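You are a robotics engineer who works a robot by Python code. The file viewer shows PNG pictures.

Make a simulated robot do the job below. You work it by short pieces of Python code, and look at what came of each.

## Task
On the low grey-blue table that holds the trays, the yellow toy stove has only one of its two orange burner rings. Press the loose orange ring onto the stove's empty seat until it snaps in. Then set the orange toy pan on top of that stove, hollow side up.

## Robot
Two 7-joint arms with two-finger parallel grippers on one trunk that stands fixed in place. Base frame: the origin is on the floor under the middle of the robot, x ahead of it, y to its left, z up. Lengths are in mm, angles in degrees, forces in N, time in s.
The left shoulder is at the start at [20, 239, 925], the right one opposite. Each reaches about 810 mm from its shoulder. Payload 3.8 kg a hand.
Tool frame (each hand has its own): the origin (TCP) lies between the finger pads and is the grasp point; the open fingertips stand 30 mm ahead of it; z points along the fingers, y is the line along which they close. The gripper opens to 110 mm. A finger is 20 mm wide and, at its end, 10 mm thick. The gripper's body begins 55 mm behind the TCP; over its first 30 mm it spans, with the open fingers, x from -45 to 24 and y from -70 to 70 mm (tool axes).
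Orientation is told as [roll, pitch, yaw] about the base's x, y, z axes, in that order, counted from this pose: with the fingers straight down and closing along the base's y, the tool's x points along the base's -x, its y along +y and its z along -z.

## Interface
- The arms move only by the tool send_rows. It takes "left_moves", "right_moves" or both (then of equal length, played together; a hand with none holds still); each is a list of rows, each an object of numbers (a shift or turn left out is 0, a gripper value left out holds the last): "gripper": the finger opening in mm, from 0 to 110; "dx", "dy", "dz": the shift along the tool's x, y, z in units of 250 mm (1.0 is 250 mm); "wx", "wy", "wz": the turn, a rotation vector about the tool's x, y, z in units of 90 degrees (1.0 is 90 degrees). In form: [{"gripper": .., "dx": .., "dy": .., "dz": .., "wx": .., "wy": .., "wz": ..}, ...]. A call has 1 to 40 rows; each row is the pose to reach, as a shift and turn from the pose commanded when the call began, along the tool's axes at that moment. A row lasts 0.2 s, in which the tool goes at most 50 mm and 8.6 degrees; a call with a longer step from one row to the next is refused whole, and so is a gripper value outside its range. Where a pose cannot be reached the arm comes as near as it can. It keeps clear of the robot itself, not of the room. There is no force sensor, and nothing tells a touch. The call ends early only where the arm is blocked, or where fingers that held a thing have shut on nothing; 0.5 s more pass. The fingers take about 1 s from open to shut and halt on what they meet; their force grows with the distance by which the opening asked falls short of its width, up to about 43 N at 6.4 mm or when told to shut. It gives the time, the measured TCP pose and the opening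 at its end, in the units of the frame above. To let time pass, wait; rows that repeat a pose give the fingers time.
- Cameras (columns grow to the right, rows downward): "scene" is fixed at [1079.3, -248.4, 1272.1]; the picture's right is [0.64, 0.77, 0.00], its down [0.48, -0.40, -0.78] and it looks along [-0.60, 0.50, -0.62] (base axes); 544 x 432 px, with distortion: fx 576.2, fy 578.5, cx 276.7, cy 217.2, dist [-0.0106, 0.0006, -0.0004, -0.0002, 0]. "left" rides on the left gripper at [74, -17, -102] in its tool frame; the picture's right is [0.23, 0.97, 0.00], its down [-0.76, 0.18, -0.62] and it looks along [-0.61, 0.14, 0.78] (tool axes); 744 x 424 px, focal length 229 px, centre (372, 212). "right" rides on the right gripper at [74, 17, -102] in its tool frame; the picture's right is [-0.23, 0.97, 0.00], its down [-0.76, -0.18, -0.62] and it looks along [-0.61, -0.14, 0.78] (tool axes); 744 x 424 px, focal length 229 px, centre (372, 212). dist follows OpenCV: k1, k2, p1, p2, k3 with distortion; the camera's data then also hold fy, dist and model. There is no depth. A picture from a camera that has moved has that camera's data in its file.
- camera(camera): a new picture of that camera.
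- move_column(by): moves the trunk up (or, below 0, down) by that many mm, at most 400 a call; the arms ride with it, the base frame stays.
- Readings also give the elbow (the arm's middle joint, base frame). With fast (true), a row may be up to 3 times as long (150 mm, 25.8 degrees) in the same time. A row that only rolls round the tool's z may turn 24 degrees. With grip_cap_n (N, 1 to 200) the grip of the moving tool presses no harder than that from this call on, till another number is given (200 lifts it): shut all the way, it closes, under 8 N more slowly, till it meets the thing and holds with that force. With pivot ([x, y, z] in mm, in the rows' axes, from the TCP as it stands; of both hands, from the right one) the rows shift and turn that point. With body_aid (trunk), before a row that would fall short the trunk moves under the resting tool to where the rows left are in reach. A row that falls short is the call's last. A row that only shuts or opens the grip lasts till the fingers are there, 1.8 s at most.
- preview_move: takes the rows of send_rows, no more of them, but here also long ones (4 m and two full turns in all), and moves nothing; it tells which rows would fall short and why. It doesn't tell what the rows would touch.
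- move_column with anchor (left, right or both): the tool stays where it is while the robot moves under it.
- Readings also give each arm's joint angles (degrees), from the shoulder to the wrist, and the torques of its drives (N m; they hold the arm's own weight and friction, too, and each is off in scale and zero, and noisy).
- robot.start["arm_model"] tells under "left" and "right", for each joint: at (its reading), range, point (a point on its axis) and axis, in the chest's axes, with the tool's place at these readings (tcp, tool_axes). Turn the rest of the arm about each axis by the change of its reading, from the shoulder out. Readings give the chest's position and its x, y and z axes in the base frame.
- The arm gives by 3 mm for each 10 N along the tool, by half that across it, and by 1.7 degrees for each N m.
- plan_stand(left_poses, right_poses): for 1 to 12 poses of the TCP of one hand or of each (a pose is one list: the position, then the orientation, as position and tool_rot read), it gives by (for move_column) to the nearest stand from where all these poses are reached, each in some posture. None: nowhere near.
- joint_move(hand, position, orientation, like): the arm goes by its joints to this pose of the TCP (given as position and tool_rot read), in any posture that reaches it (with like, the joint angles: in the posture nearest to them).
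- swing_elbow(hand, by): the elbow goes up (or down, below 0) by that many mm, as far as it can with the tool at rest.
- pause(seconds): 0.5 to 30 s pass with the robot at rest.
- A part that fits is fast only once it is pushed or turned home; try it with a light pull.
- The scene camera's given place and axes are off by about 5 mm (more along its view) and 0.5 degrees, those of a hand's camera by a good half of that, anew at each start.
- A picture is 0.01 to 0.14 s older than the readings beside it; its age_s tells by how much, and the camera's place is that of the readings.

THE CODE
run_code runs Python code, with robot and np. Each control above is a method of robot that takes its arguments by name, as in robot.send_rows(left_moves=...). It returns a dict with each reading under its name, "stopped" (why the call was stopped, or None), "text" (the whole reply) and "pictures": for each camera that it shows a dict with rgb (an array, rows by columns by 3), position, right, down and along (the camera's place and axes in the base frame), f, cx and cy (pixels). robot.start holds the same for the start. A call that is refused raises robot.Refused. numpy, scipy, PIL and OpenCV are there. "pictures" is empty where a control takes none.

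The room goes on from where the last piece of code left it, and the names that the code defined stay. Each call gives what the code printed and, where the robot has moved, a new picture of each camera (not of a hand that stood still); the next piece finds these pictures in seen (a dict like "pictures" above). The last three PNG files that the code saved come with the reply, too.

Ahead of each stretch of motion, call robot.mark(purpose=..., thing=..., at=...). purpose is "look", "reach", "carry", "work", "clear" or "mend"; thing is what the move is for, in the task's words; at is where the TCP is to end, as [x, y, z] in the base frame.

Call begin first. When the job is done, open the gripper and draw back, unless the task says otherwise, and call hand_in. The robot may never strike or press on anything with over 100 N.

Request:
begin()

```text
The code runs in /workdir/runs/start0.
time_s: 0.0
left_position: [346.0, 483.0, 671.3]
left_tool_rot: [0.0, 0.1, 0.2]
left_width: 109.8
left_joint angles: [12.0, 83.1, -18.1, 108.1, 81.7, -86.4, 20.2]
left_joint torques: [6.51, 11.09, 6.69, 1.39, 0.05, -0.05, 0.1]
left_elbow: [58.4, 557.6, 885.8]
right_position: [505.5, 4.6, 627.7]
right_tool_rot: [0.0, -0.1, 0.0]
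right_width: 110.1
right_joint angles: [68.3, 3.8, -74.0, 65.1, -115.7, 93.2, -122.5]
right_joint torques: [17.3, -2.14, 5.33, 2.28, 0.05, 0.1, 0.06]
right_elbow: [327.3, -228.9, 813.5]
trunk travel left (down, up): [-22.0, 548.0]
chest position: [0.1, -0.5, 925.5]
chest axes: [[1.0, 0.0004, 0.0], [-0.0004, 1.0, 0.0], [0.0, 0.0, 1.0]]
at 0 s; pictures: scene, right, left
```

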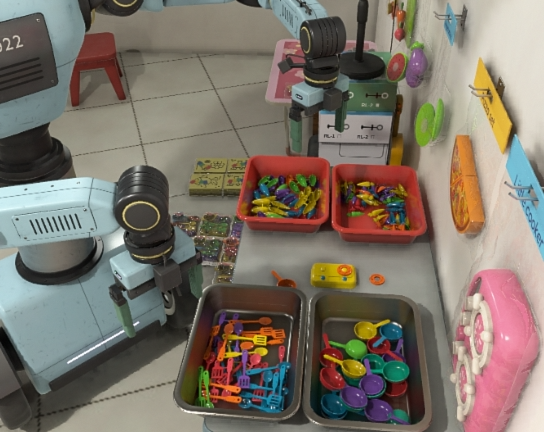

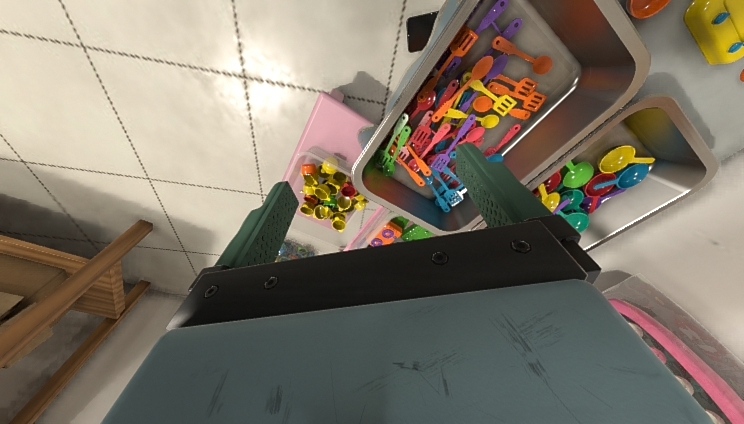

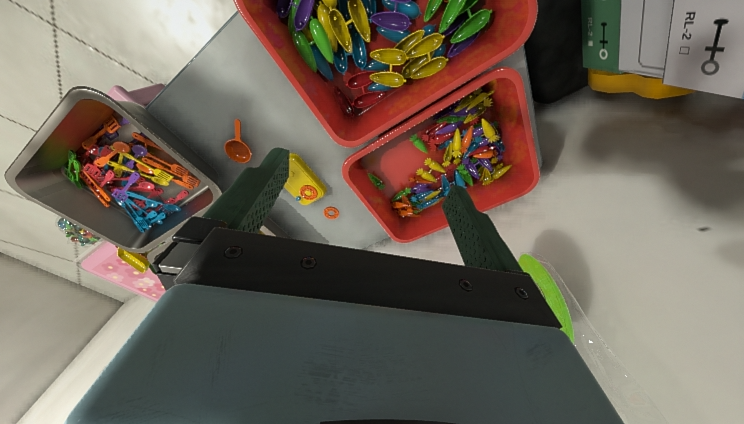

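```python
from PIL import Image
import cv2, json
S=robot.start
print(S.keys())
for k,p in S['pictures'].items():
    print(k,{a:(b if a!='rgb' else b.shape) for a,b in p.items()})
print(S['arm_model'])
def crop(p,box,s,name):
    im=Image.fromarray(np.asarray(p['rgb']).astype('uint8')).crop(box)
    im=im.resize((im.width*s,im.height*s),Image.BICUBIC); im.save(name)
P0=S['pictures']
crop(P0['scene'],(260,240,410,310),8,'a.png')
crop(P0['left'],(210,105,360,235),7,'b.png')
crop(P0['right'],(610,0,744,100),7,'c.png')
```

```text
dict_keys(['stopped', 'text', 'time_s', 'left_position', 'left_tool_rot', 'left_width', 'left_joint angles', 'left_joint torques', 'left_elbow', 'right_position', 'right_tool_rot', 'right_width', 'right_joint angles', 'right_joint torques', 'right_elbow', 'trunk travel left (down, up)', 'chest position', 'chest axes', 'pictures', 'arm_model'])
scene {'position': array([1079.3, -248.4, 1272.1]), 'right': array([0.6386, 0.7696, 0.    ]), 'down': array([ 0.4799, -0.3982, -0.7817]), 'along': array([-0.6016,  0.4992, -0.6236]), 'f': 576.2, 'cx': 276.7, 'cy': 217.2, 'fy': 578.5, 'dist': array([-0.0106,  0.0006, -0.0004, -0.0002,  0.    ]), 'model': 'radial', 'age_s': 0.021, 'rgb': (432, 544, 3)}
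right {'position': array([431.7,  20.3, 730.5]), 'right': array([2.270e-01, 9.738e-01, 5.000e-04]), 'down': array([ 0.7615, -0.1779,  0.6233]), 'along': array([ 0.6071, -0.1411, -0.782 ]), 'f': 228.8, 'cx': 372.0, 'cy': 212.0, 'age_s': 0.023, 'rgb': (424, 744, 3)}
left {'position': array([273.6, 464.1, 774.9]), 'right': array([-2.278e-01,  9.737e-01, -4.000e-04]), 'down': array([0.7623, 0.1786, 0.6221]), 'along': array([ 0.6059,  0.1414, -0.783 ]), 'f': 228.8, 'cx': 372.0, 'cy': 212.0, 'age_s': 0.034, 'rgb': (424, 744, 3)}
{'left': {'at': [11.98, 83.1, -18.06, 108.12, 81.7, -86.44, 20.2], 'range': [[-66.0, 170.0], [-23.0, 147.0], [-147.0, 147.0], [2.0, 144.0], [-164.0, 164.0], [-115.0, 115.0], [-172.0, 172.0]], 'point': [[20.0, 169.8, 0.0], [20.0, 238.8, 0.0], [22.4, 334.8, -11.4], [57.4, 557.8, -41.0], [156.5, 552.6, -51.1], [346.1, 482.9, -63.7], [346.1, 482.9, -118.7]], 'axis': [[0.0, -1.0, 0.0], [0.9782, 0.0, 0.2075], [-0.0249, -0.9928, 0.1175], [-0.1074, -0.1142, -0.9876], [-0.9369, 0.3441, 0.0621], [-0.3448, -0.9387, -0.0001], [0.0, -0.0001, 1.0]], 'slides': [False, False, False, False, False, False, False], 'tcp': [346.1, 483.0, -253.7], 'tool_axes': [[-1.0, -0.0005, 0.0], [-0.0005, 1.0, 0.0001], [0.0, 0.0001, -1.0]]}, 'right': {'at': [68.3, 3.84, -73.96, 65.11, -115.69, 93.19, -122.55], 'range': [[-66.0, 170.0], [-23.0, 147.0], [-147.0, 147.0], [2.0, 144.0], [-164.0, 164.0], [-115.0, 115.0], [-172.0, 172.0]], 'point': [[20.0, -169.8, 0.0], [20.0, -238.8, 0.0], [109.7, -245.3, -35.7], [323.7, -232.0, -112.1], [397.7, -165.6, -119.5], [506.4, 4.7, -108.2], [506.4, 4.7, -163.2]], 'axis': [[0.0, -1.0, 0.0], [-0.3698, 0.0, -0.9291], [0.927, -0.067, -0.3689], [0.3382, -0.2756, 0.8998], [0.5372, 0.8416, 0.0559], [-0.8429, 0.538, -0.0001], [0.0003, 0.0002, -1.0]], 'slides':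 [False, False, False, False, False, False, False], 'tcp': [506.4, 4.7, -298.2], 'tool_axes': [[-1.0, 0.0, -0.0003], [0.0, 1.0, 0.0002], [0.0003, 0.0002, -1.0]]}}
at 0 s; pictures: a.png, b.png, c.png
```

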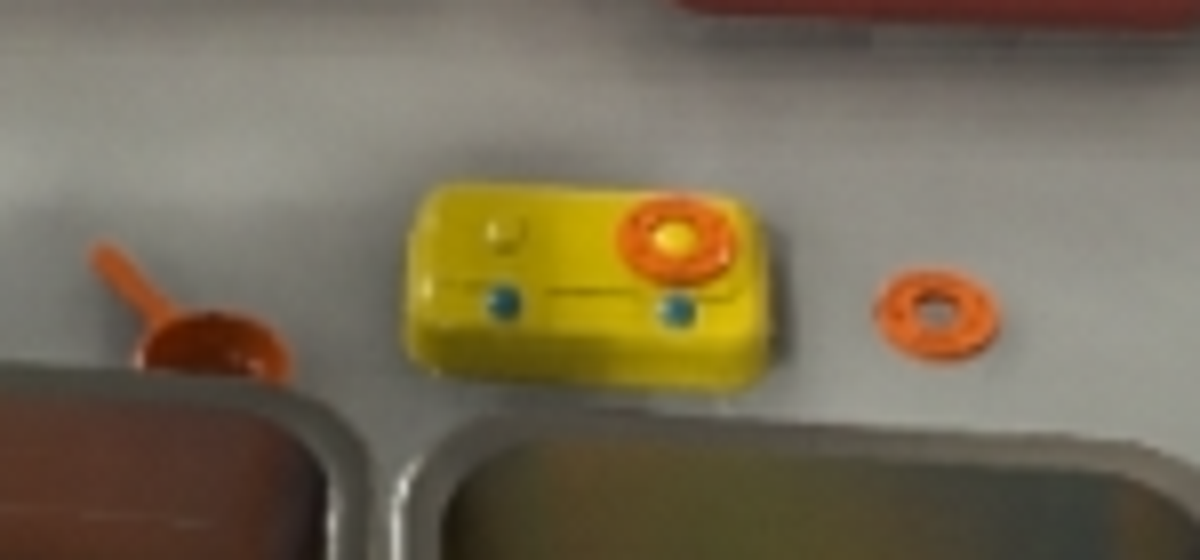

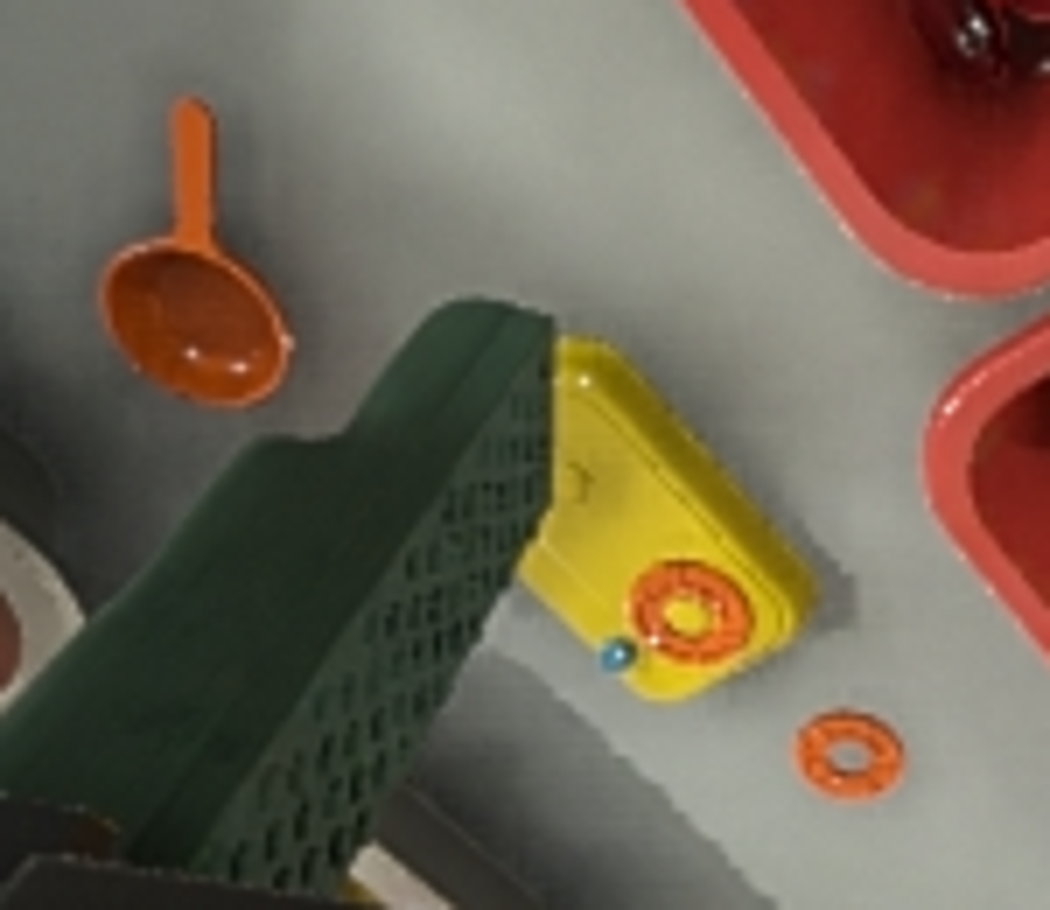

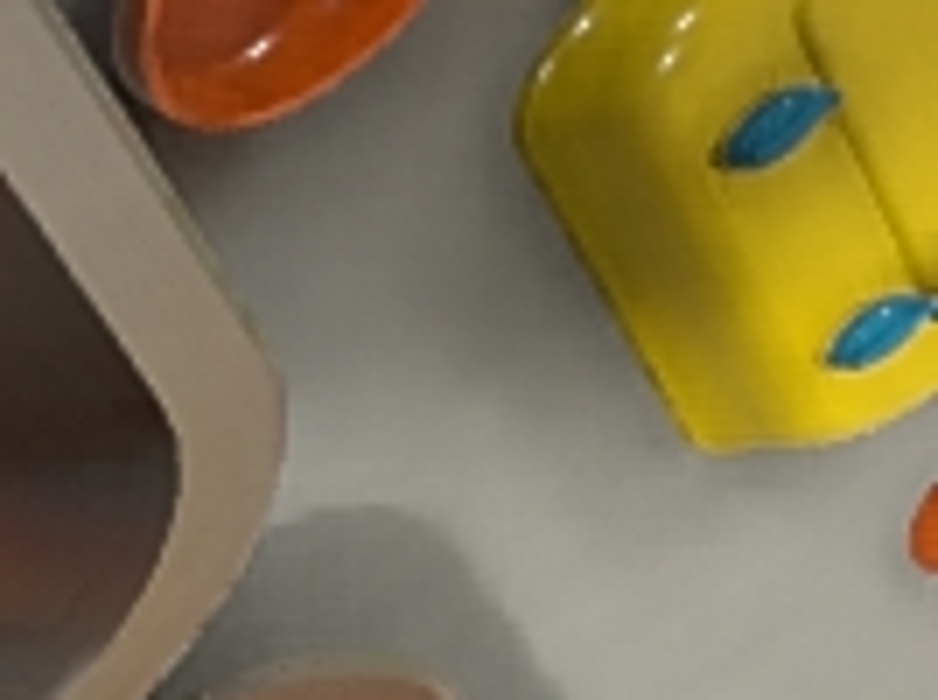

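```python
def ray(p,u,v):
    fx=p['f']; fy=p.get('fy',fx)
    if 'dist' in p:
        K=np.array([[fx,0,p['cx']],[0,fy,p['cy']],[0,0,1.]])
        x,y=cv2.undistortPoints(np.array([[[u,v]]],float),K,np.array(p['dist'],float)).ravel()
    else:
        x=(u-p['cx'])/fx; y=(v-p['cy'])/fy
    d=np.array(p['along'])+x*np.array(p['right'])+y*np.array(p['down'])
    return np.array(p['position'],float), d/np.linalg.norm(d)
def proj(p,X):
    X=np.atleast_2d(np.array(X,float))-p['position']
    z=X@p['along']; x=X@p['right']/z; y=X@p['down']/z
    if 'dist' in p:
        k1,k2,p1,p2,k3=p['dist']; r2=x*x+y*y; f=1+k1*r2+k2*r2**2
        x,y=x*f+2*p1*x*y+p2*(r2+2*x*x), y*f+p1*(r2+2*y*y)+2*p2*x*y
    return np.c_[p['cx']+p['f']*x, p['cy']+p.get('fy',p['f'])*y]
def tri(rs):
    A=np.zeros((3,3));b=np.zeros(3)
    for o,d in rs:
        M=np.eye(3)-np.outer(d,d);A+=M;b+=M@o
    X=np.linalg.solve(A,b)
    return X,[round(float(np.linalg.norm(np.cross(X-o,d))),1) for o,d in rs]
def onz(p,u,v,z):
    o,d=ray(p,u,v); return o+d*(z-o[2])/d[2]
np.set_printoptions(precision=1,suppress=True)
sc=lambda x,y:ray(P0['scene'],260+x/8-.5,240+y/8-.5)
lf=lambda x,y:ray(P0['left'],210+x/7-.5,105+y/7-.5)
rt=lambda x,y:ray(P0['right'],610+x/7-.5,y/7-.5)
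print('ring',tri([sc(937,312),lf(850,755)]))
print('ring2',tri([sc(677,238),lf(691,612)]))
print('peg',tri([sc(506,227),lf(574,484)]))
print('knobR',tri([sc(677,310),lf(617,656),rt(878,330)]))
print('knobL',tri([sc(504,302),rt(775,127)]))
print('panhandle tip',tri([sc(97,247),lf(191,98)]))
print('pan centre',tri([sc(214,358),lf(196,322)]))
crop(P0['scene'],(160,130,544,432),3,'a.png')
crop(P0['left'],(0,0,560,300),2,'b.png')
```

```text
ring (array([557.1, 450.7, 434. ]), [1.3, 1.3])
ring2 (array([506.8, 407.3, 450.4]), [0.4, 0.4])
peg (array([476.4, 377.9, 450.2]), [2.1, 2.1])
knobR (array([527.7, 387.2, 444.2]), [6.3, 2.4, 7.2])
knobL (array([497.2, 352.4, 446.5]), [6.1, 6.1])
panhandle tip (array([409.3, 298.4, 441.4]), [3.5, 3.5])
pan centre (array([459.1, 294.6, 442.5]), [2.5, 2.5])
at 0 s; pictures: a.png, b.png
```

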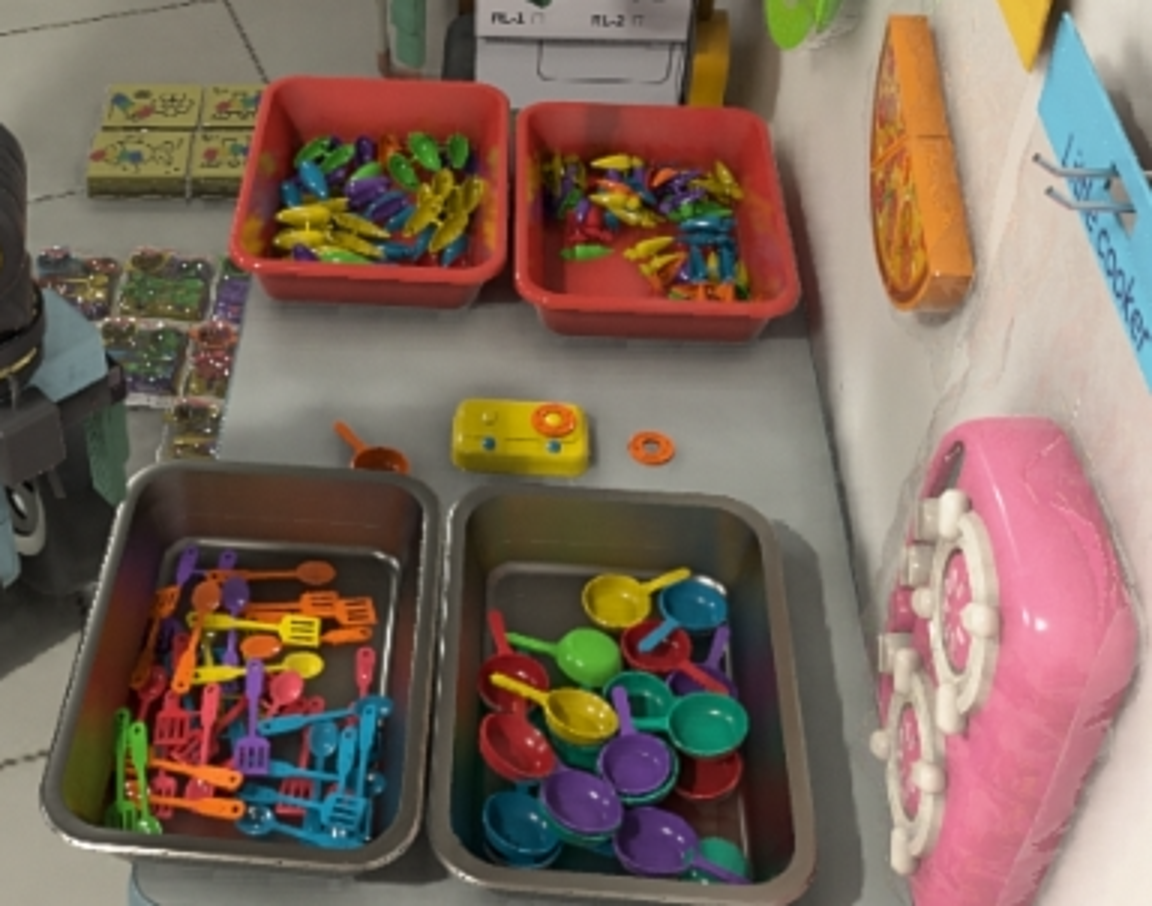

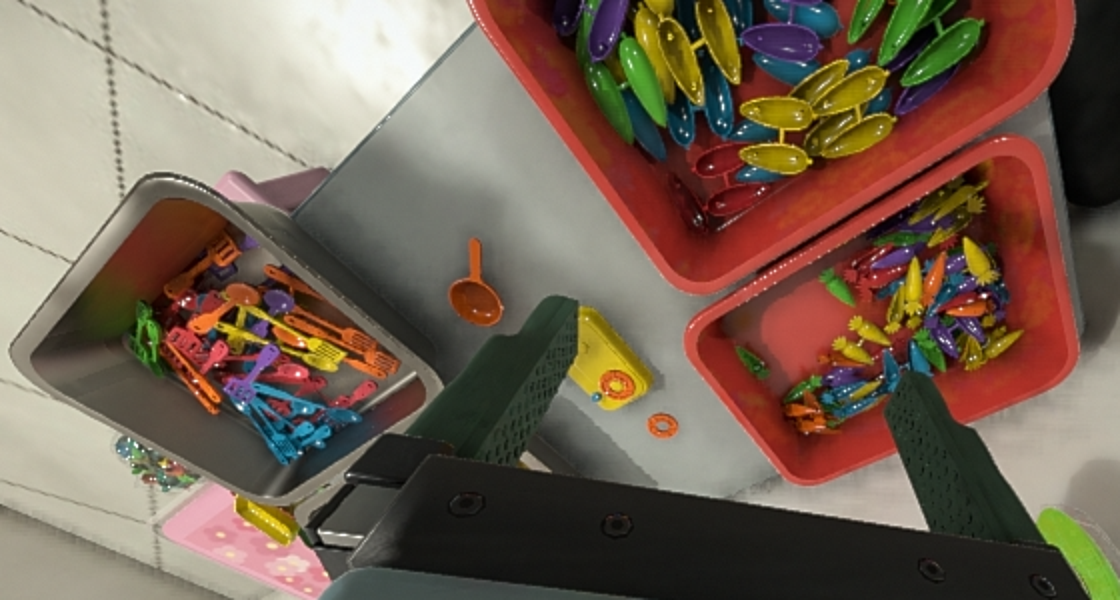

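```python
s3=lambda x,y:ray(P0['scene'],160+x/3-.5,130+y/3-.5)
l2=lambda x,y:ray(P0['left'],x/2-.5,y/2-.5)
print('steel1 far-left corner',tri([s3(150,468),l2(165,175)]))
print('steel1 far-right corner',tri([s3(428,483),l2(440,385), ray(P0['right'],650,62)]))
print('steel1 near-left corner',tri([s3(55,835),l2(12,362), ray(P0['right'],353,180)]))
print('red1 near-right',tri([s3(497,277),l2(697,293)]))
print('red2 near-left',tri([s3(524,303),l2(686,330)]))
print('red2 near-right',tri([s3(793,310),l2(795,483)]))
print('red2 far-right',tri([s3(765,112),l2(1078,372)]))
def topview(p,z,box=(250,100,800,700),s=1.5):
    x0,y0,x1,y1=box
    # image up = +x, left=+y
    H=int((x1-x0)*s);W=int((y1-y0)*s)
    xs=x1-(np.arange(H)+.5)/s; ys=y1-(np.arange(W)+.5)/s
    X,Y=np.meshgrid(xs,ys,indexing='ij')
    uv=proj(p,np.c_[X.ravel(),Y.ravel(),np.full(X.size,z)]).reshape(H,W,2).astype('float32')
    im=cv2.remap(np.asarray(p['rgb']).astype('uint8'),uv[...,0],uv[...,1],cv2.INTER_CUBIC)
    return im
def grid(im,box,s,step):
    x0,y0,x1,y1=box
    im=im.copy()
    for x in np.arange(np.ceil(x0/step)*step,x1,step):
        r=int((x1-x)*s); im[r:r+1,::3]=(255,255,255); cv2.putText(im,'%d'%x,(2,r-2),0,.4,(0,255,255),1)
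    for y in np.arange(np.ceil(y0/step)*step,y1,step):
        c=int((y1-y)*s); im[::3,c:c+1]=(255,255,255); cv2.putText(im,'%d'%y,(c+2,12),0,.4,(0,255,255),1)
    return im
box=(250,100,800,750)
Image.fromarray(grid(topview(P0['scene'],430,box),box,1.5,50)).save('a.png')
Image.fromarray(grid(topview(P0['scene'],525,box),box,1.5,50)).save('b.png')
box=(390,250,600,490)
Image.fromarray(grid(topview(P0['left'],440,box,4),box,4,20)).save('c.png')
```

```text
steel1 far-left corner (array([397.4, 152.1, 482.1]), [1.6, 1.6])
steel1 far-right corner (array([517.1, 277.7, 475.5]), [5.1, 2.8, 6.7])
steel1 near-left corner (array([575.7, -36.9, 472.3]), [2.9, 1.4, 1.6])
red1 near-right (array([397. , 458.3, 481.1]), [2.6, 2.6])
red2 near-left (array([427.6, 455.5, 477.7]), [2.1, 2.1])
red2 near-right (array([559.3, 581.8, 483.3]), [5.8, 5.8])
red2 far-right (array([393.5, 748.8, 491.6]), [7.3, 7.3])
at 0 s; pictures: a.png, b.png, c.png
```

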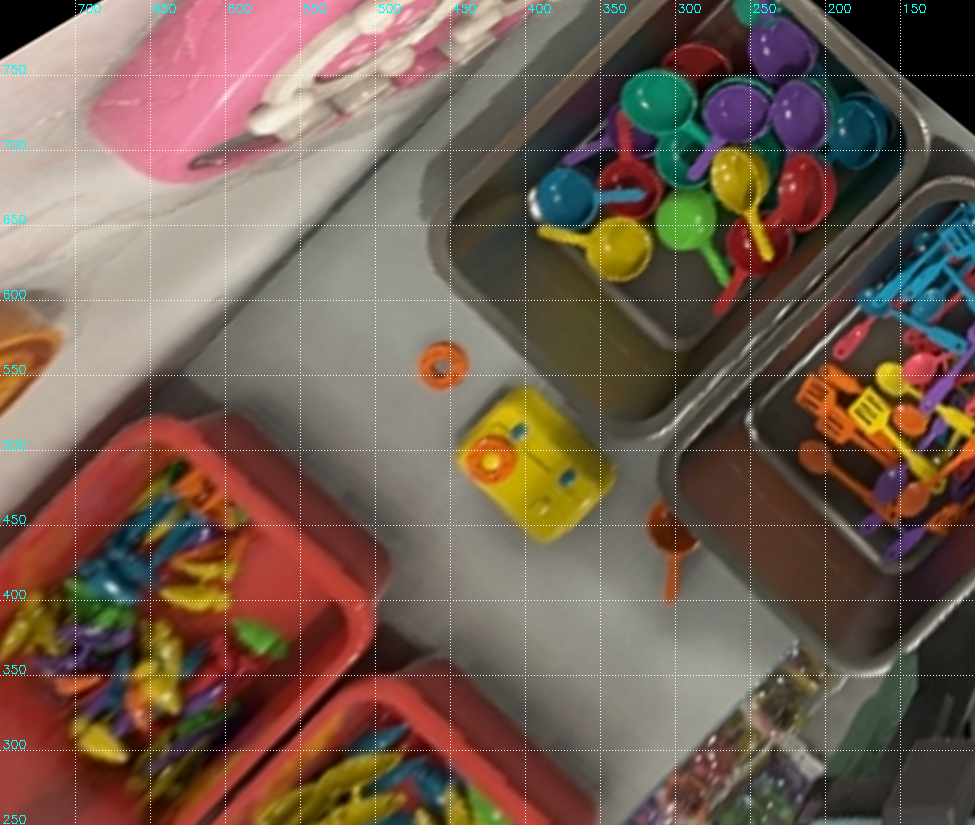

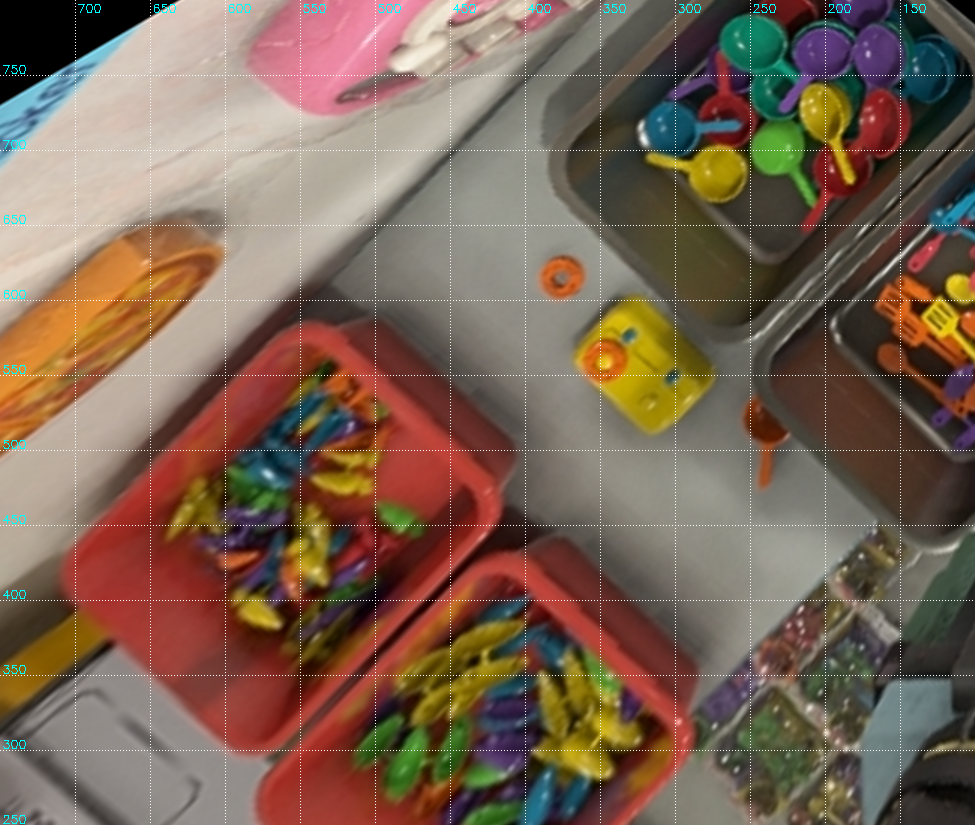

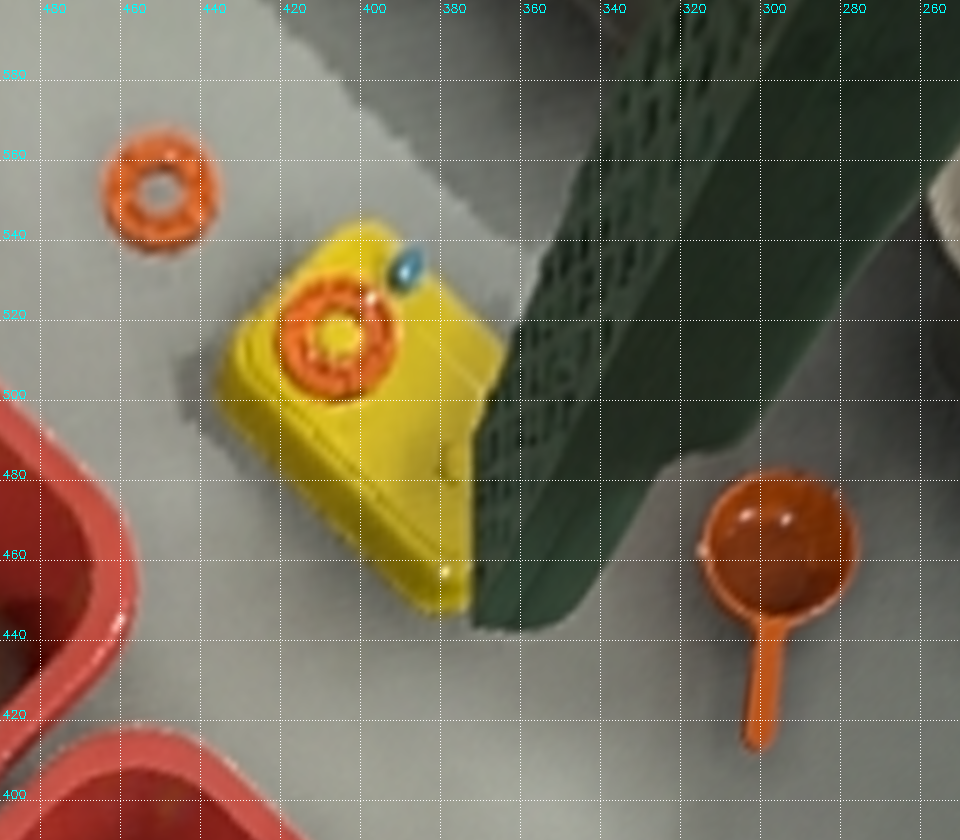

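```python
from scipy.spatial.transform import Rotation as Rot, Slerp
R0=np.diag([-1.,1,-1])
def Rm(rpy): return Rot.from_euler('xyz',rpy,degrees=True).as_matrix()@R0
def rpy(R): return Rot.from_matrix(R@R0).as_euler('xyz',degrees=True)
cur={'p':np.array(S['left_position'],float),'R':Rm(S['left_tool_rot'])}
def row(p,R,g=None,base=None):
    b=base or cur
    d=b['R'].T@(np.array(p,float)-b['p'])/250
    w=Rot.from_matrix(b['R'].T@R).as_rotvec(degrees=True)/90
    r=dict(dx=float(d[0]),dy=float(d[1]),dz=float(d[2]),wx=float(w[0]),wy=float(w[1]),wz=float(w[2]))
    if g is not None: r['gripper']=float(g)
    return r
ring=np.array([557,451,430.])
for pitch in (0,-5,-8,-10,-12,-15):
    R=Rm([0,pitch,21]); p=ring-R[:,2]*30
    r=robot.preview_move(left_moves=[row(p+[0,0,70],R),row(p,R)])
    print(pitch,p,r['text'])
    print('   ',robot.plan_stand(left_poses=[list(map(float,p))+[0,pitch,21]])['text'])
# wall things
n=np.array([.72,.69,0]);c=n@np.array([600,575,0])
for nm,(u,v) in dict(pizza_lo=(483,230),pizza_hi=(468,136),green=(440,125),pink_top=(520,272),yel=(505,130),blue=(530,190)).items():
    o,d=ray(P0['scene'],u,v); print(nm,o+d*(c-n@o)/(n@d))
```

```text
0 [557. 451. 460.] left hand would fall short: row 2 (row 2: the arm is stretched; short by 38.0 mm and 0.0 degrees; no clear posture reaches the last pose from here; it does with the tool turned by [11.0, -28.0, 0.0] degrees about the base axes; with body_aid the robot looks for a place from which the rows are in reach)
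    by: None
-5 [554.6 450.1 459.9] every row is in reach
    by: None
-8 [553.1 449.5 459.7] every row is in reach
    by: None
-10 [552.1 449.1 459.5] every row is in reach
    by: None
-12 [551.2 448.8 459.3] every row is in reach
    by: None
-15 [549.8 448.2 459. ] every row is in reach
    by: None
pizza_lo [778.3 389.  739. ]
pizza_hi [637.9 535.4 775.6]
green [467.4 713.4 657.8]
pink_top [890.4 272.  810.7]
yel [760.3 407.8 888.5]
blue [857.4 306.4 892.2]
at 0 s; pictures: scene
```

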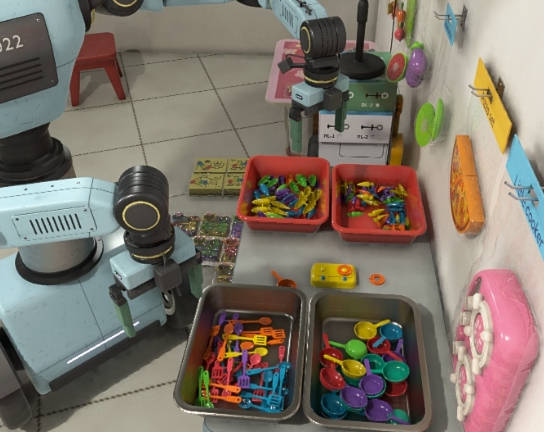

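```python
AM=S['arm_model']['left']
def fk(q,chest=(0,0,925.5)):
    T=np.eye(4)
    for i in range(7):
        a=np.array(AM['axis'][i]);a/=np.linalg.norm(a);pt=np.array(AM['point'][i])
        Ri=Rot.from_rotvec(a*np.radians(q[i]-AM['at'][i])).as_matrix()
        Ti=np.eye(4);Ti[:3,:3]=Ri;Ti[:3,3]=pt-Ri@pt
        T=T@Ti
    return T[:3,:3]@AM['tcp']+T[:3,3]+chest, T[:3,:3]@np.array(AM['tool_axes']).T
sh=np.array([20,238.8,925.5])
for e in (2,10,20,25,30,40,50,60):
    q=list(AM['at']);q[3]=e;p,R=fk(q);print(e,np.linalg.norm(p-R[:,2]*190-sh))
for pitch in (0,-3,-4,-5,-8,-10,-12,-15,-25):
    R=Rm([0,pitch,21]); p=ring-R[:,2]*30
    w=p-R[:,2]*190
    print(pitch,np.linalg.norm(w-sh),np.linalg.norm(w-sh+[0,0,22]),robot.preview_move(left_moves=[row(p+[0,0,70],R),row(p-[0,0,4],R)])['text'][:90],robot.plan_stand(left_poses=[list(map(float,p))+[0,pitch,21]])['text'])
print(robot.plan_stand(left_poses=[[346,483,671,0,0,0]])['text'],robot.plan_stand(left_poses=[[476,378,478,0,0,21]])['text'])
```

```text
2 621.00837220149
10 622.8712978183298
20 620.939653799276
25 618.2021740420712
30 614.2898180885647
40 602.9726485835308
50 587.0747247189782
60 566.7177302904823
0 639.7640893329352 630.6029574938576 left hand would fall short: row 2 (row 2: the arm is stretched; short by 43.0 mm and 0.0 d by: None
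-3 629.5245136395828 620.2014569231336 left hand would fall short: row 2 (row 2: the arm is stretched; short by 16.0 mm and 0.0 d by: None
-4 626.1851076310355 616.8032174246554 left hand would fall short: row 2 (row 2: the arm is stretched; short by 8.0 mm and 0.0 de by: None
-5 622.8853121569349 613.4421543865161 every row is in reach by: None
-8 613.2400908134647 603.5985452983834 every row is in reach by: None
-10 607.0383802249215 597.2524877430436 every row is in reach by: None
-12 601.0350376582169 591.0952421293182 every row is in reach by: None
-15 592.4313238672418 582.243106869949 every row is in reach by: None
-25 567.7677198417575 556.610494935932 every row is in reach by: 0.0
by: 0.0 by: 0.0
at 0 s; pictures: scene
```

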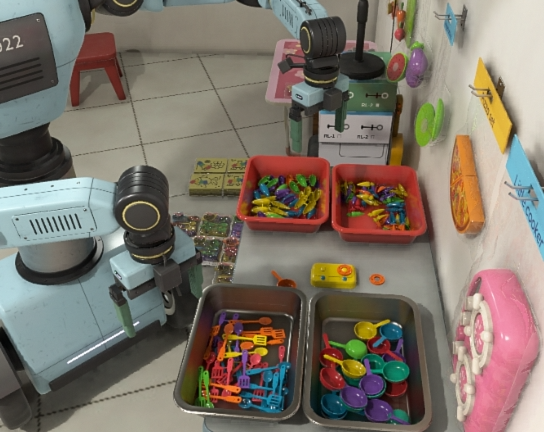

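```python
from scipy.interpolate import PchipInterpolator
cur={'p':np.array([346.0,483.0,671.5]),'R':Rm([0,0,0]),'g':110.}
LOG=[];PICS=[]
def plan(pts,R=None,g=None,v=35,wmax=6.5,n=None,gspan=(0,1),rspan=(0,1)):
    pts=np.array([cur['p']]+[np.array(q,float) for q in pts])
    R=cur['R'] if R is None else R
    s=np.r_[0,np.cumsum(np.maximum(np.linalg.norm(np.diff(pts,axis=0),axis=1),1e-6))]
    f=PchipInterpolator(s/s[-1],pts,axis=0)
    ang=np.degrees(Rot.from_matrix(cur['R'].T@R).magnitude())
    if n is None: n=int(max(2,np.ceil(1.5*s[-1]/v),np.ceil(1.5*ang/wmax/(rspan[1]-rspan[0]))))
    sl=Slerp([0,1],Rot.from_matrix([cur['R'],R]))
    rows=[]
    for i in range(1,n+1):
        t=i/n;u=t*t*(3-2*t)
        ur=np.clip((u-rspan[0])/(rspan[1]-rspan[0]),0,1)
        ug=np.clip((t-gspan[0])/(gspan[1]-gspan[0]),0,1)
        rows.append(row(f(u),sl(ur).as_matrix(),None if g is None else cur['g']+(g-cur['g'])*ug))
    return rows,pts[-1],R,g
def send(rows,p=None,R=None,g=None,**kw):
    r=robot.send_rows(left_moves=rows,**kw)
    if p is not None: cur['p']=np.array(p,float)
    if R is not None: cur['R']=R
    if g is not None: cur['g']=g
    LOG.append((dict(cur),{k:v for k,v in r.items() if k!='pictures'}))
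    print('cmd',cur['p'],rpy(cur['R']),'| meas',r['left_position'],r['left_tool_rot'],'w',r['left_width'],'stopped',r['stopped'],'t',r['time_s'])
    print('   q',r['left_joint angles'],'tau',r['left_joint torques'],'chest',r['chest position'])
    return r
def go(pts,R=None,g=None,kw={},**k):
    rows,p,R,g=plan(pts,R,g,**k); return send(rows,p,R,g,**kw)
RG=Rm([0,-8,21])
rows,p,R,g=plan([[485,438,540]],RG,52)
print(len(rows),robot.preview_move(left_moves=rows)['text'])
robot.mark(purpose='reach',thing='loose orange ring',at=[553,449.5,460])
r=send(rows,p,R,g)
print(r['text'],r['pictures'].keys())
```

```text
9 every row is in reach
cmd [485. 438. 540.] [-0. -8. 21.] | meas [486.1, 438.8, 539.2] [-0.1, -8.0, 20.9] w 52.2 stopped None t 2.2
   q [32.4, 47.0, -31.9, 77.9, 49.7, -83.6, 32.5] tau [10.87, 7.1, 5.26, 4.27, -0.08, 0.13, 0.09] chest [0.2, -0.5, 925.5]
time_s: 2.2
left_position: [486.1, 438.8, 539.2]
left_tool_rot: [-0.1, -8.0, 20.9]
left_width: 52.2
left_joint angles: [32.4, 47.0, -31.9, 77.9, 49.7, -83.6, 32.5]
left_joint torques: [10.87, 7.1, 5.26, 4.27, -0.08, 0.13, 0.09]
left_elbow: [163.6, 462.2, 744.0]
right_position: [505.6, 4.6, 627.7]
right_tool_rot: [0.0, -0.1, 0.0]
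right_width: 110.1
right_joint angles: [68.3, 3.8, -74.0, 65.1, -115.7, 93.2, -122.6]
right_joint torques: [17.06, -1.96, 5.32, 2.44, 0.06, 0.09, 0.06]
right_elbow: [327.3, -228.9, 813.5]
left joints allow a turn about the tool's z of: [210.0, -210.0]
trunk travel left (down, up): [-22.0, 548.0]
chest position: [0.2, -0.5, 925.5]
chest axes: [[1.0, 0.0, -0.0001], [0.0, 1.0, -0.0001], [0.0001, 0.0001, 1.0]] dict_keys([])
at 2 s; pictures: scene, left
```

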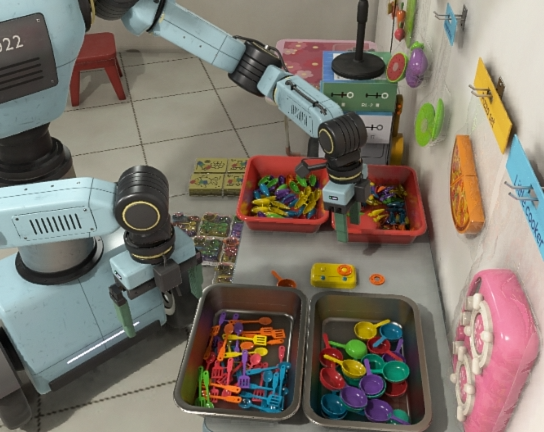

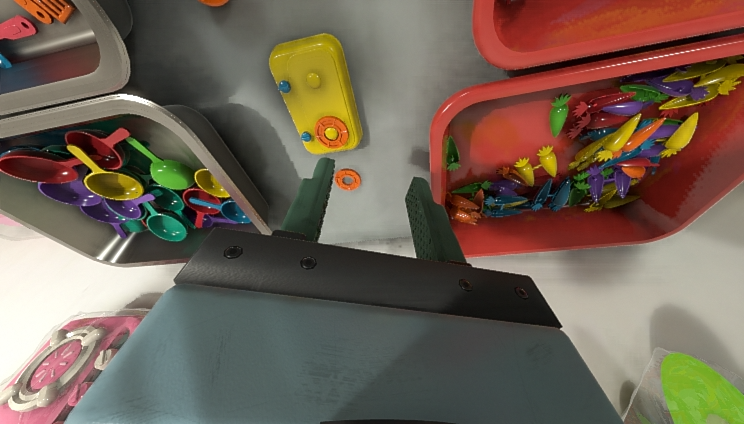

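```python
def snap(cam='left',n=4):
    ps=[robot.camera(camera=cam) for _ in range(n)]
    p=dict(ps[-1]['pictures'][cam]); p['rgb']=np.mean([q['pictures'][cam]['rgb'] for q in ps],0)
    p['read']={k:v for k,v in ps[-1].items() if k!='pictures'}
    return p
L1=snap(); S1=snap('scene')
print(L1['read']['text']); print(L1['position'],seen['left']['position'])
crop(L1,(255,25,385,205),6,'a.png')
crop(L1,(295,145,445,245),7,'b.png')
crop(S1,(290,150,410,300),7,'c.png')
```

```text
taken
[411.9 389.1 632.7] [411.9 389.1 632.7]
at 2 s; pictures: a.png, b.png, c.png
```

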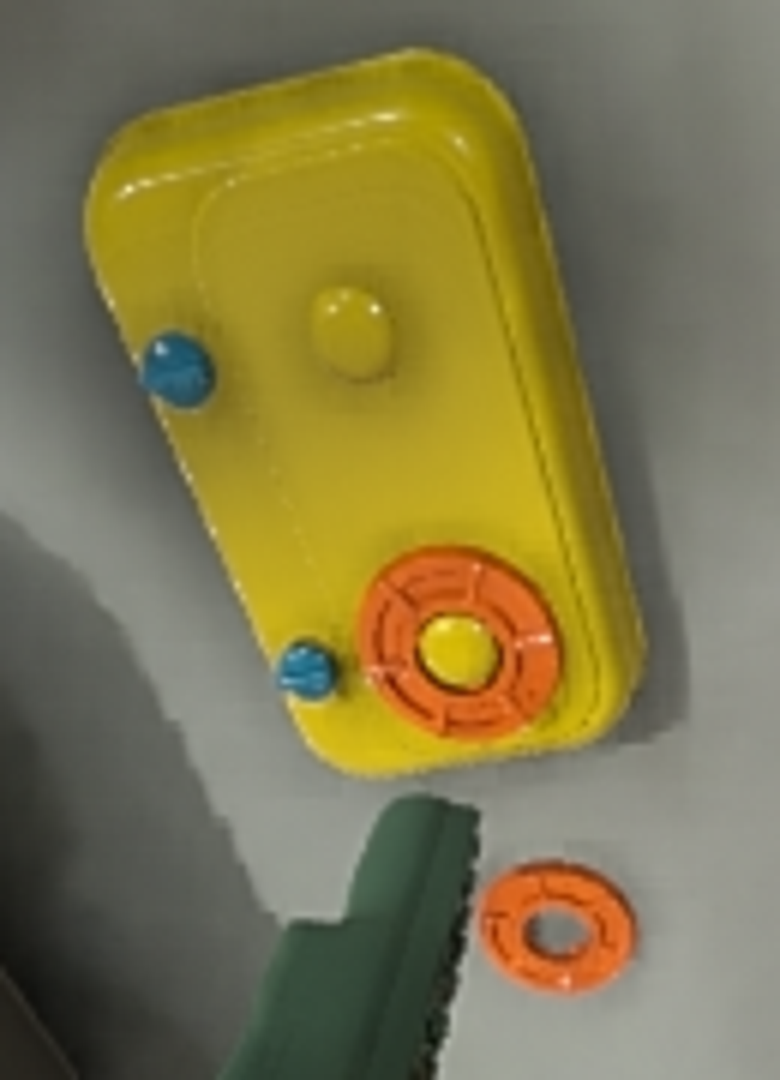

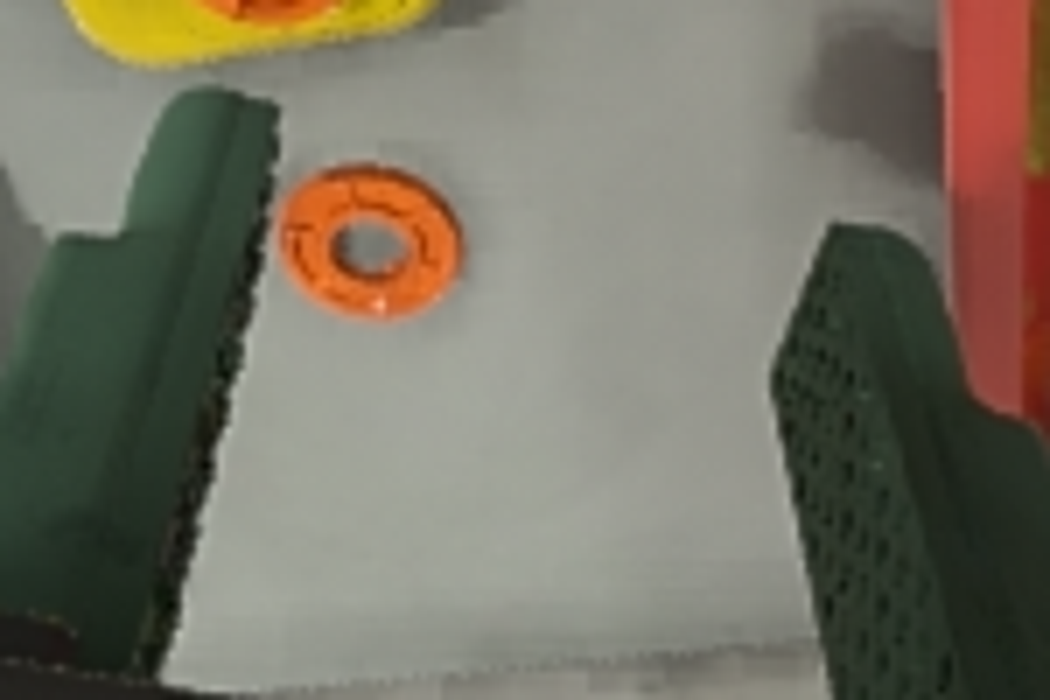

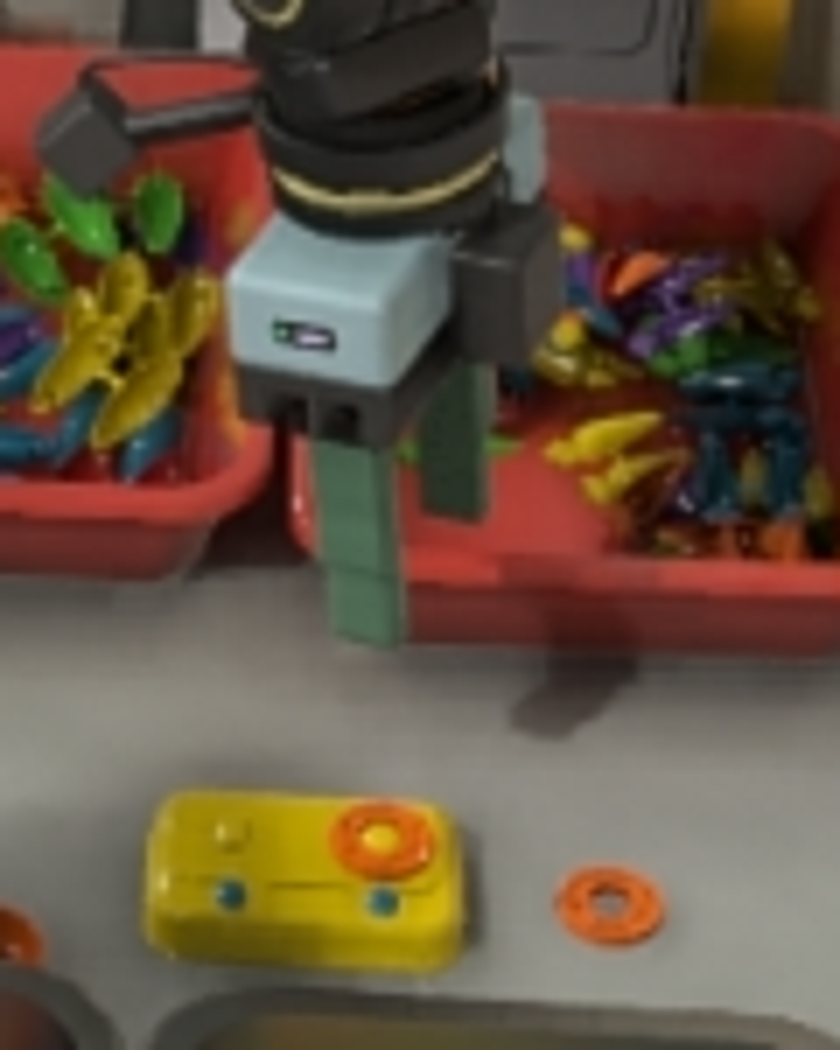

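```python
np.set_printoptions(precision=2,suppress=True)
m=LOG[-1][1]; Tp=np.array(m['left_position']);TR=Rm(m['left_tool_rot'])
print('cam in tool',TR.T@(L1['position']-Tp),TR.T@L1['right'],TR.T@L1['down'],TR.T@L1['along'])
Tp0=np.array(S['left_position']);TR0=Rm(S['left_tool_rot']);p=P0['left']
print('cam in tool0',TR0.T@(p['position']-Tp),TR0.T@p['right'],TR0.T@p['down'],TR0.T@p['along'])
for t in ([10,-26.1,30],[10,26.1,30],[-10,26.1,30],[10,-36,30],[-10,-36,30]):
    X=Tp+TR@np.array(t);uv=proj(L1,X)[0];print(t,(uv+.5-[295,145])*7,(proj(S1,X)[0]+.5-[290,150])*7)
la=lambda x,y:ray(L1,255+x/6-.5,25+y/6-.5)
for nm,a,b,c in (('ring',sc(937,312),lf(850,757),la(558,931)),('ring2',sc(677,238),lf(691,614),la(459,648)),('peg',sc(506,227),lf(574,484),la(354,338)),('knobR',sc(677,310),lf(617,656),la(306,670))):
    print(nm,tri([a,b,c]),tri([a,c]),tri([b,c]))
```

```text
cam in tool [  73.19  -20.14 -104.67] [ 0.23  0.97 -0.  ] [-0.76  0.18 -0.62] [-0.61  0.14  0.78]
cam in tool0 [ 212.82   26.04 -235.33] [0.22 0.97 0.  ] [-0.76  0.18 -0.62] [-0.61  0.14  0.78]
[10, -26.1, 30] [314.66  61.91] [369.71 652.86]
[10, 26.1, 30] [867.79 180.23] [442.48 551.82]
[-10, 26.1, 30] [798.87 352.5 ] [505.24 565.69]
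[10, -36, 30] [203.21  38.07] [355.39 672.72]
[-10, -36, 30] [182.75 231.45] [419.78 688.08]
ring (array([558.33, 449.62, 435.16]), [1.2, 1.9, 1.7]) (array([559.22, 448.88, 436.84]), [0.7, 0.7]) (array([562.27, 449.79, 429.69]), [1.5, 1.5])
ring2 (array([508.58, 406.97, 452.  ]), [1.5, 1.9, 2.7]) (array([509.46, 405.86, 453.94]), [1.6, 1.6]) (array([513.99, 407.31, 444.33]), [1.8, 1.8])
peg (array([478.91, 378.02, 451.66]), [3.9, 2.3, 4.2]) (array([479.91, 376.51, 454.11]), [3.7, 3.7]) (array([487.93, 377.14, 436.49]), [1.8, 1.8])
knobR (array([525.8 , 390.02, 450.34]), [1.6, 1.2, 2.2]) (array([526.35, 389.46, 451.42]), [1.7, 1.7]) (array([528.86, 390.27, 446.81]), [1.5, 1.5])
at 2 s; pictures: none, as the robot has not moved
```

```python
def tiles(items,s=14,half=14,name='a.png',cols=3,gain=1.0):
    ims=[]
    for p,(u,v) in items:
        u=int(round(u));v=int(round(v))
        a=np.clip(np.asarray(p['rgb'],float)*gain,0,255).astype('uint8')
        im=Image.fromarray(a).crop((u-half,v-half,u+half,v+half)).resize((2*half*s,2*half*s),Image.BICUBIC)
        im=np.array(im)
        for k in range(-half,half):
            if (u+k)%5==0:
                c=int((k+half+.5)*s); im[::6,c]=(255,255,255); cv2.putText(im,str(u+k),(c-12,10),0,.35,(255,0,255),1)
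            if (v+k)%5==0:
                c=int((k+half+.5)*s); im[c,::6]=(255,255,255); cv2.putText(im,str(v+k),(0,c+3),0,.35,(255,0,255),1)
        im[-2:]=0;im[:,-2:]=0
        ims.append(im)
    while len(ims)%cols: ims.append(np.zeros_like(ims[0]))
    Image.fromarray(np.vstack([np.hstack(ims[i:i+cols]) for i in range(0,len(ims),cols)])).save(name)
L0=P0['left']
tiles([(L0,(284,153)),(L0,(288,178)),(L0,(452,195)),(L1,(330,163)),(L1,(412,187)),(L0,(445,205))],gain=1.4)
tiles([(L1,(233,252)),(L1,(309,263)),(L1,(466,285)),(L1,(521,293)),(S1,(343,236)),(S1,(355,220))],gain=2,name='b.png')
```

```text
at 2 s; pictures: a.png, b.png
```

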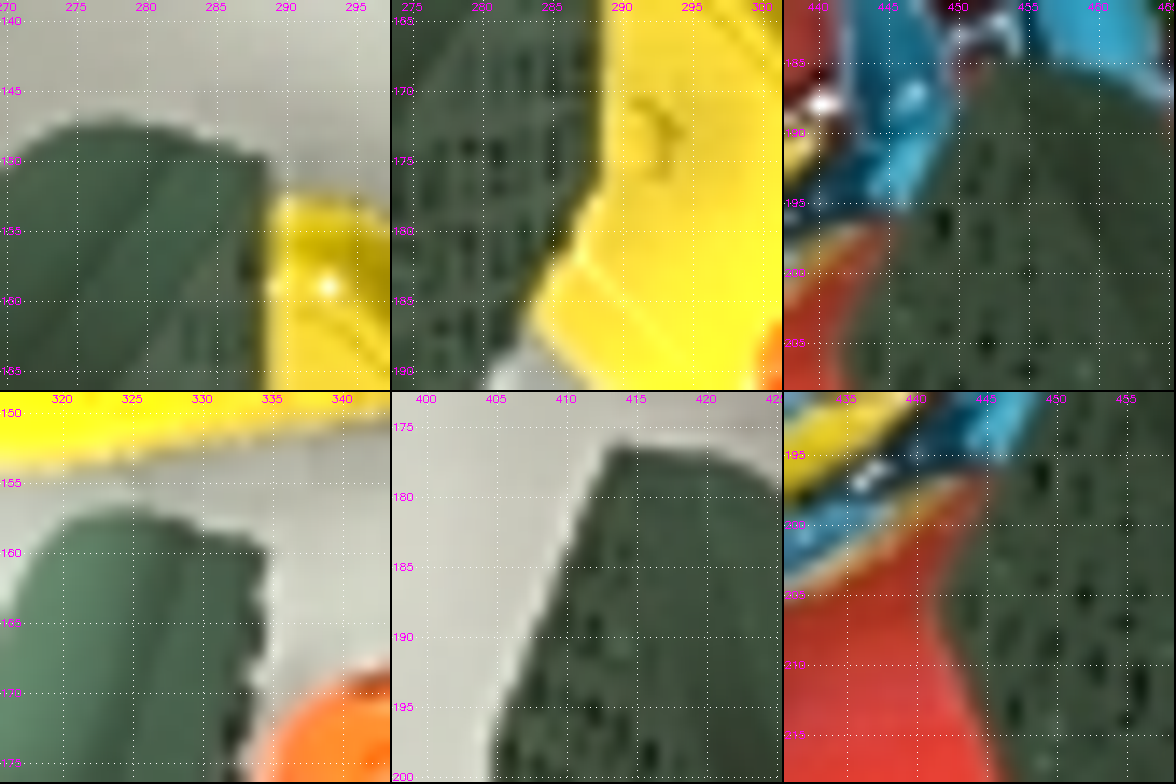

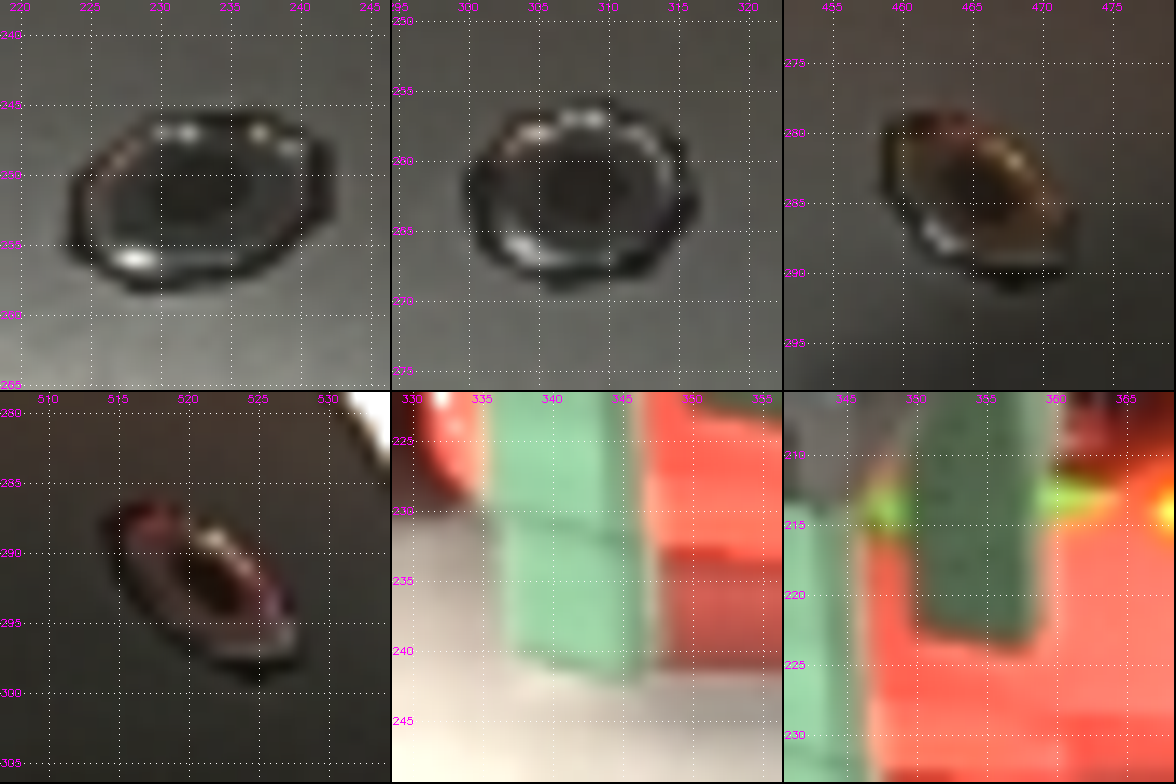

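```python
from scipy.optimize import least_squares
def Cm(p):
    M=np.c_[p['right'],p['down'],p['along']];U,_,V=np.linalg.svd(M);return U@V
print(RG.T@(L1['position']-[485,438,540]), Rm([0,0,0]).T@(L0['position']-[346,483,671.5]),TR0.T@(L0['position']-Tp0))
print(Rot.from_matrix((RG.T@Cm(L1)).T@(R0.T@Cm(L0))).as_rotvec(degrees=True))
print(fk(m['left_joint angles'],m['chest position'])[0],fk(S['left_joint angles'],S['chest position'])[0])
box=(380,250,620,520)
a=[grid(topview(p,440,box,2.2),box,2.2,20) for p in (L0,L1)]
Image.fromarray(np.hstack(a)).save('a.png')
box=(280,450,580,750)
a=[grid(topview(p,445,box,1.9),box,1.9,50) for p in (L0,L1)]
Image.fromarray(np.hstack(a)).save('b.png')
```

```text
[  72.03  -19.46 -103.73] [  72.4  -18.9 -103.4] [  72.65  -18.65 -103.47]
[-0.03  0.11 -0.15]
[486.2  436.61 539.41] [346.27 482.54 671.68]
at 2 s; pictures: a.png, b.png
```

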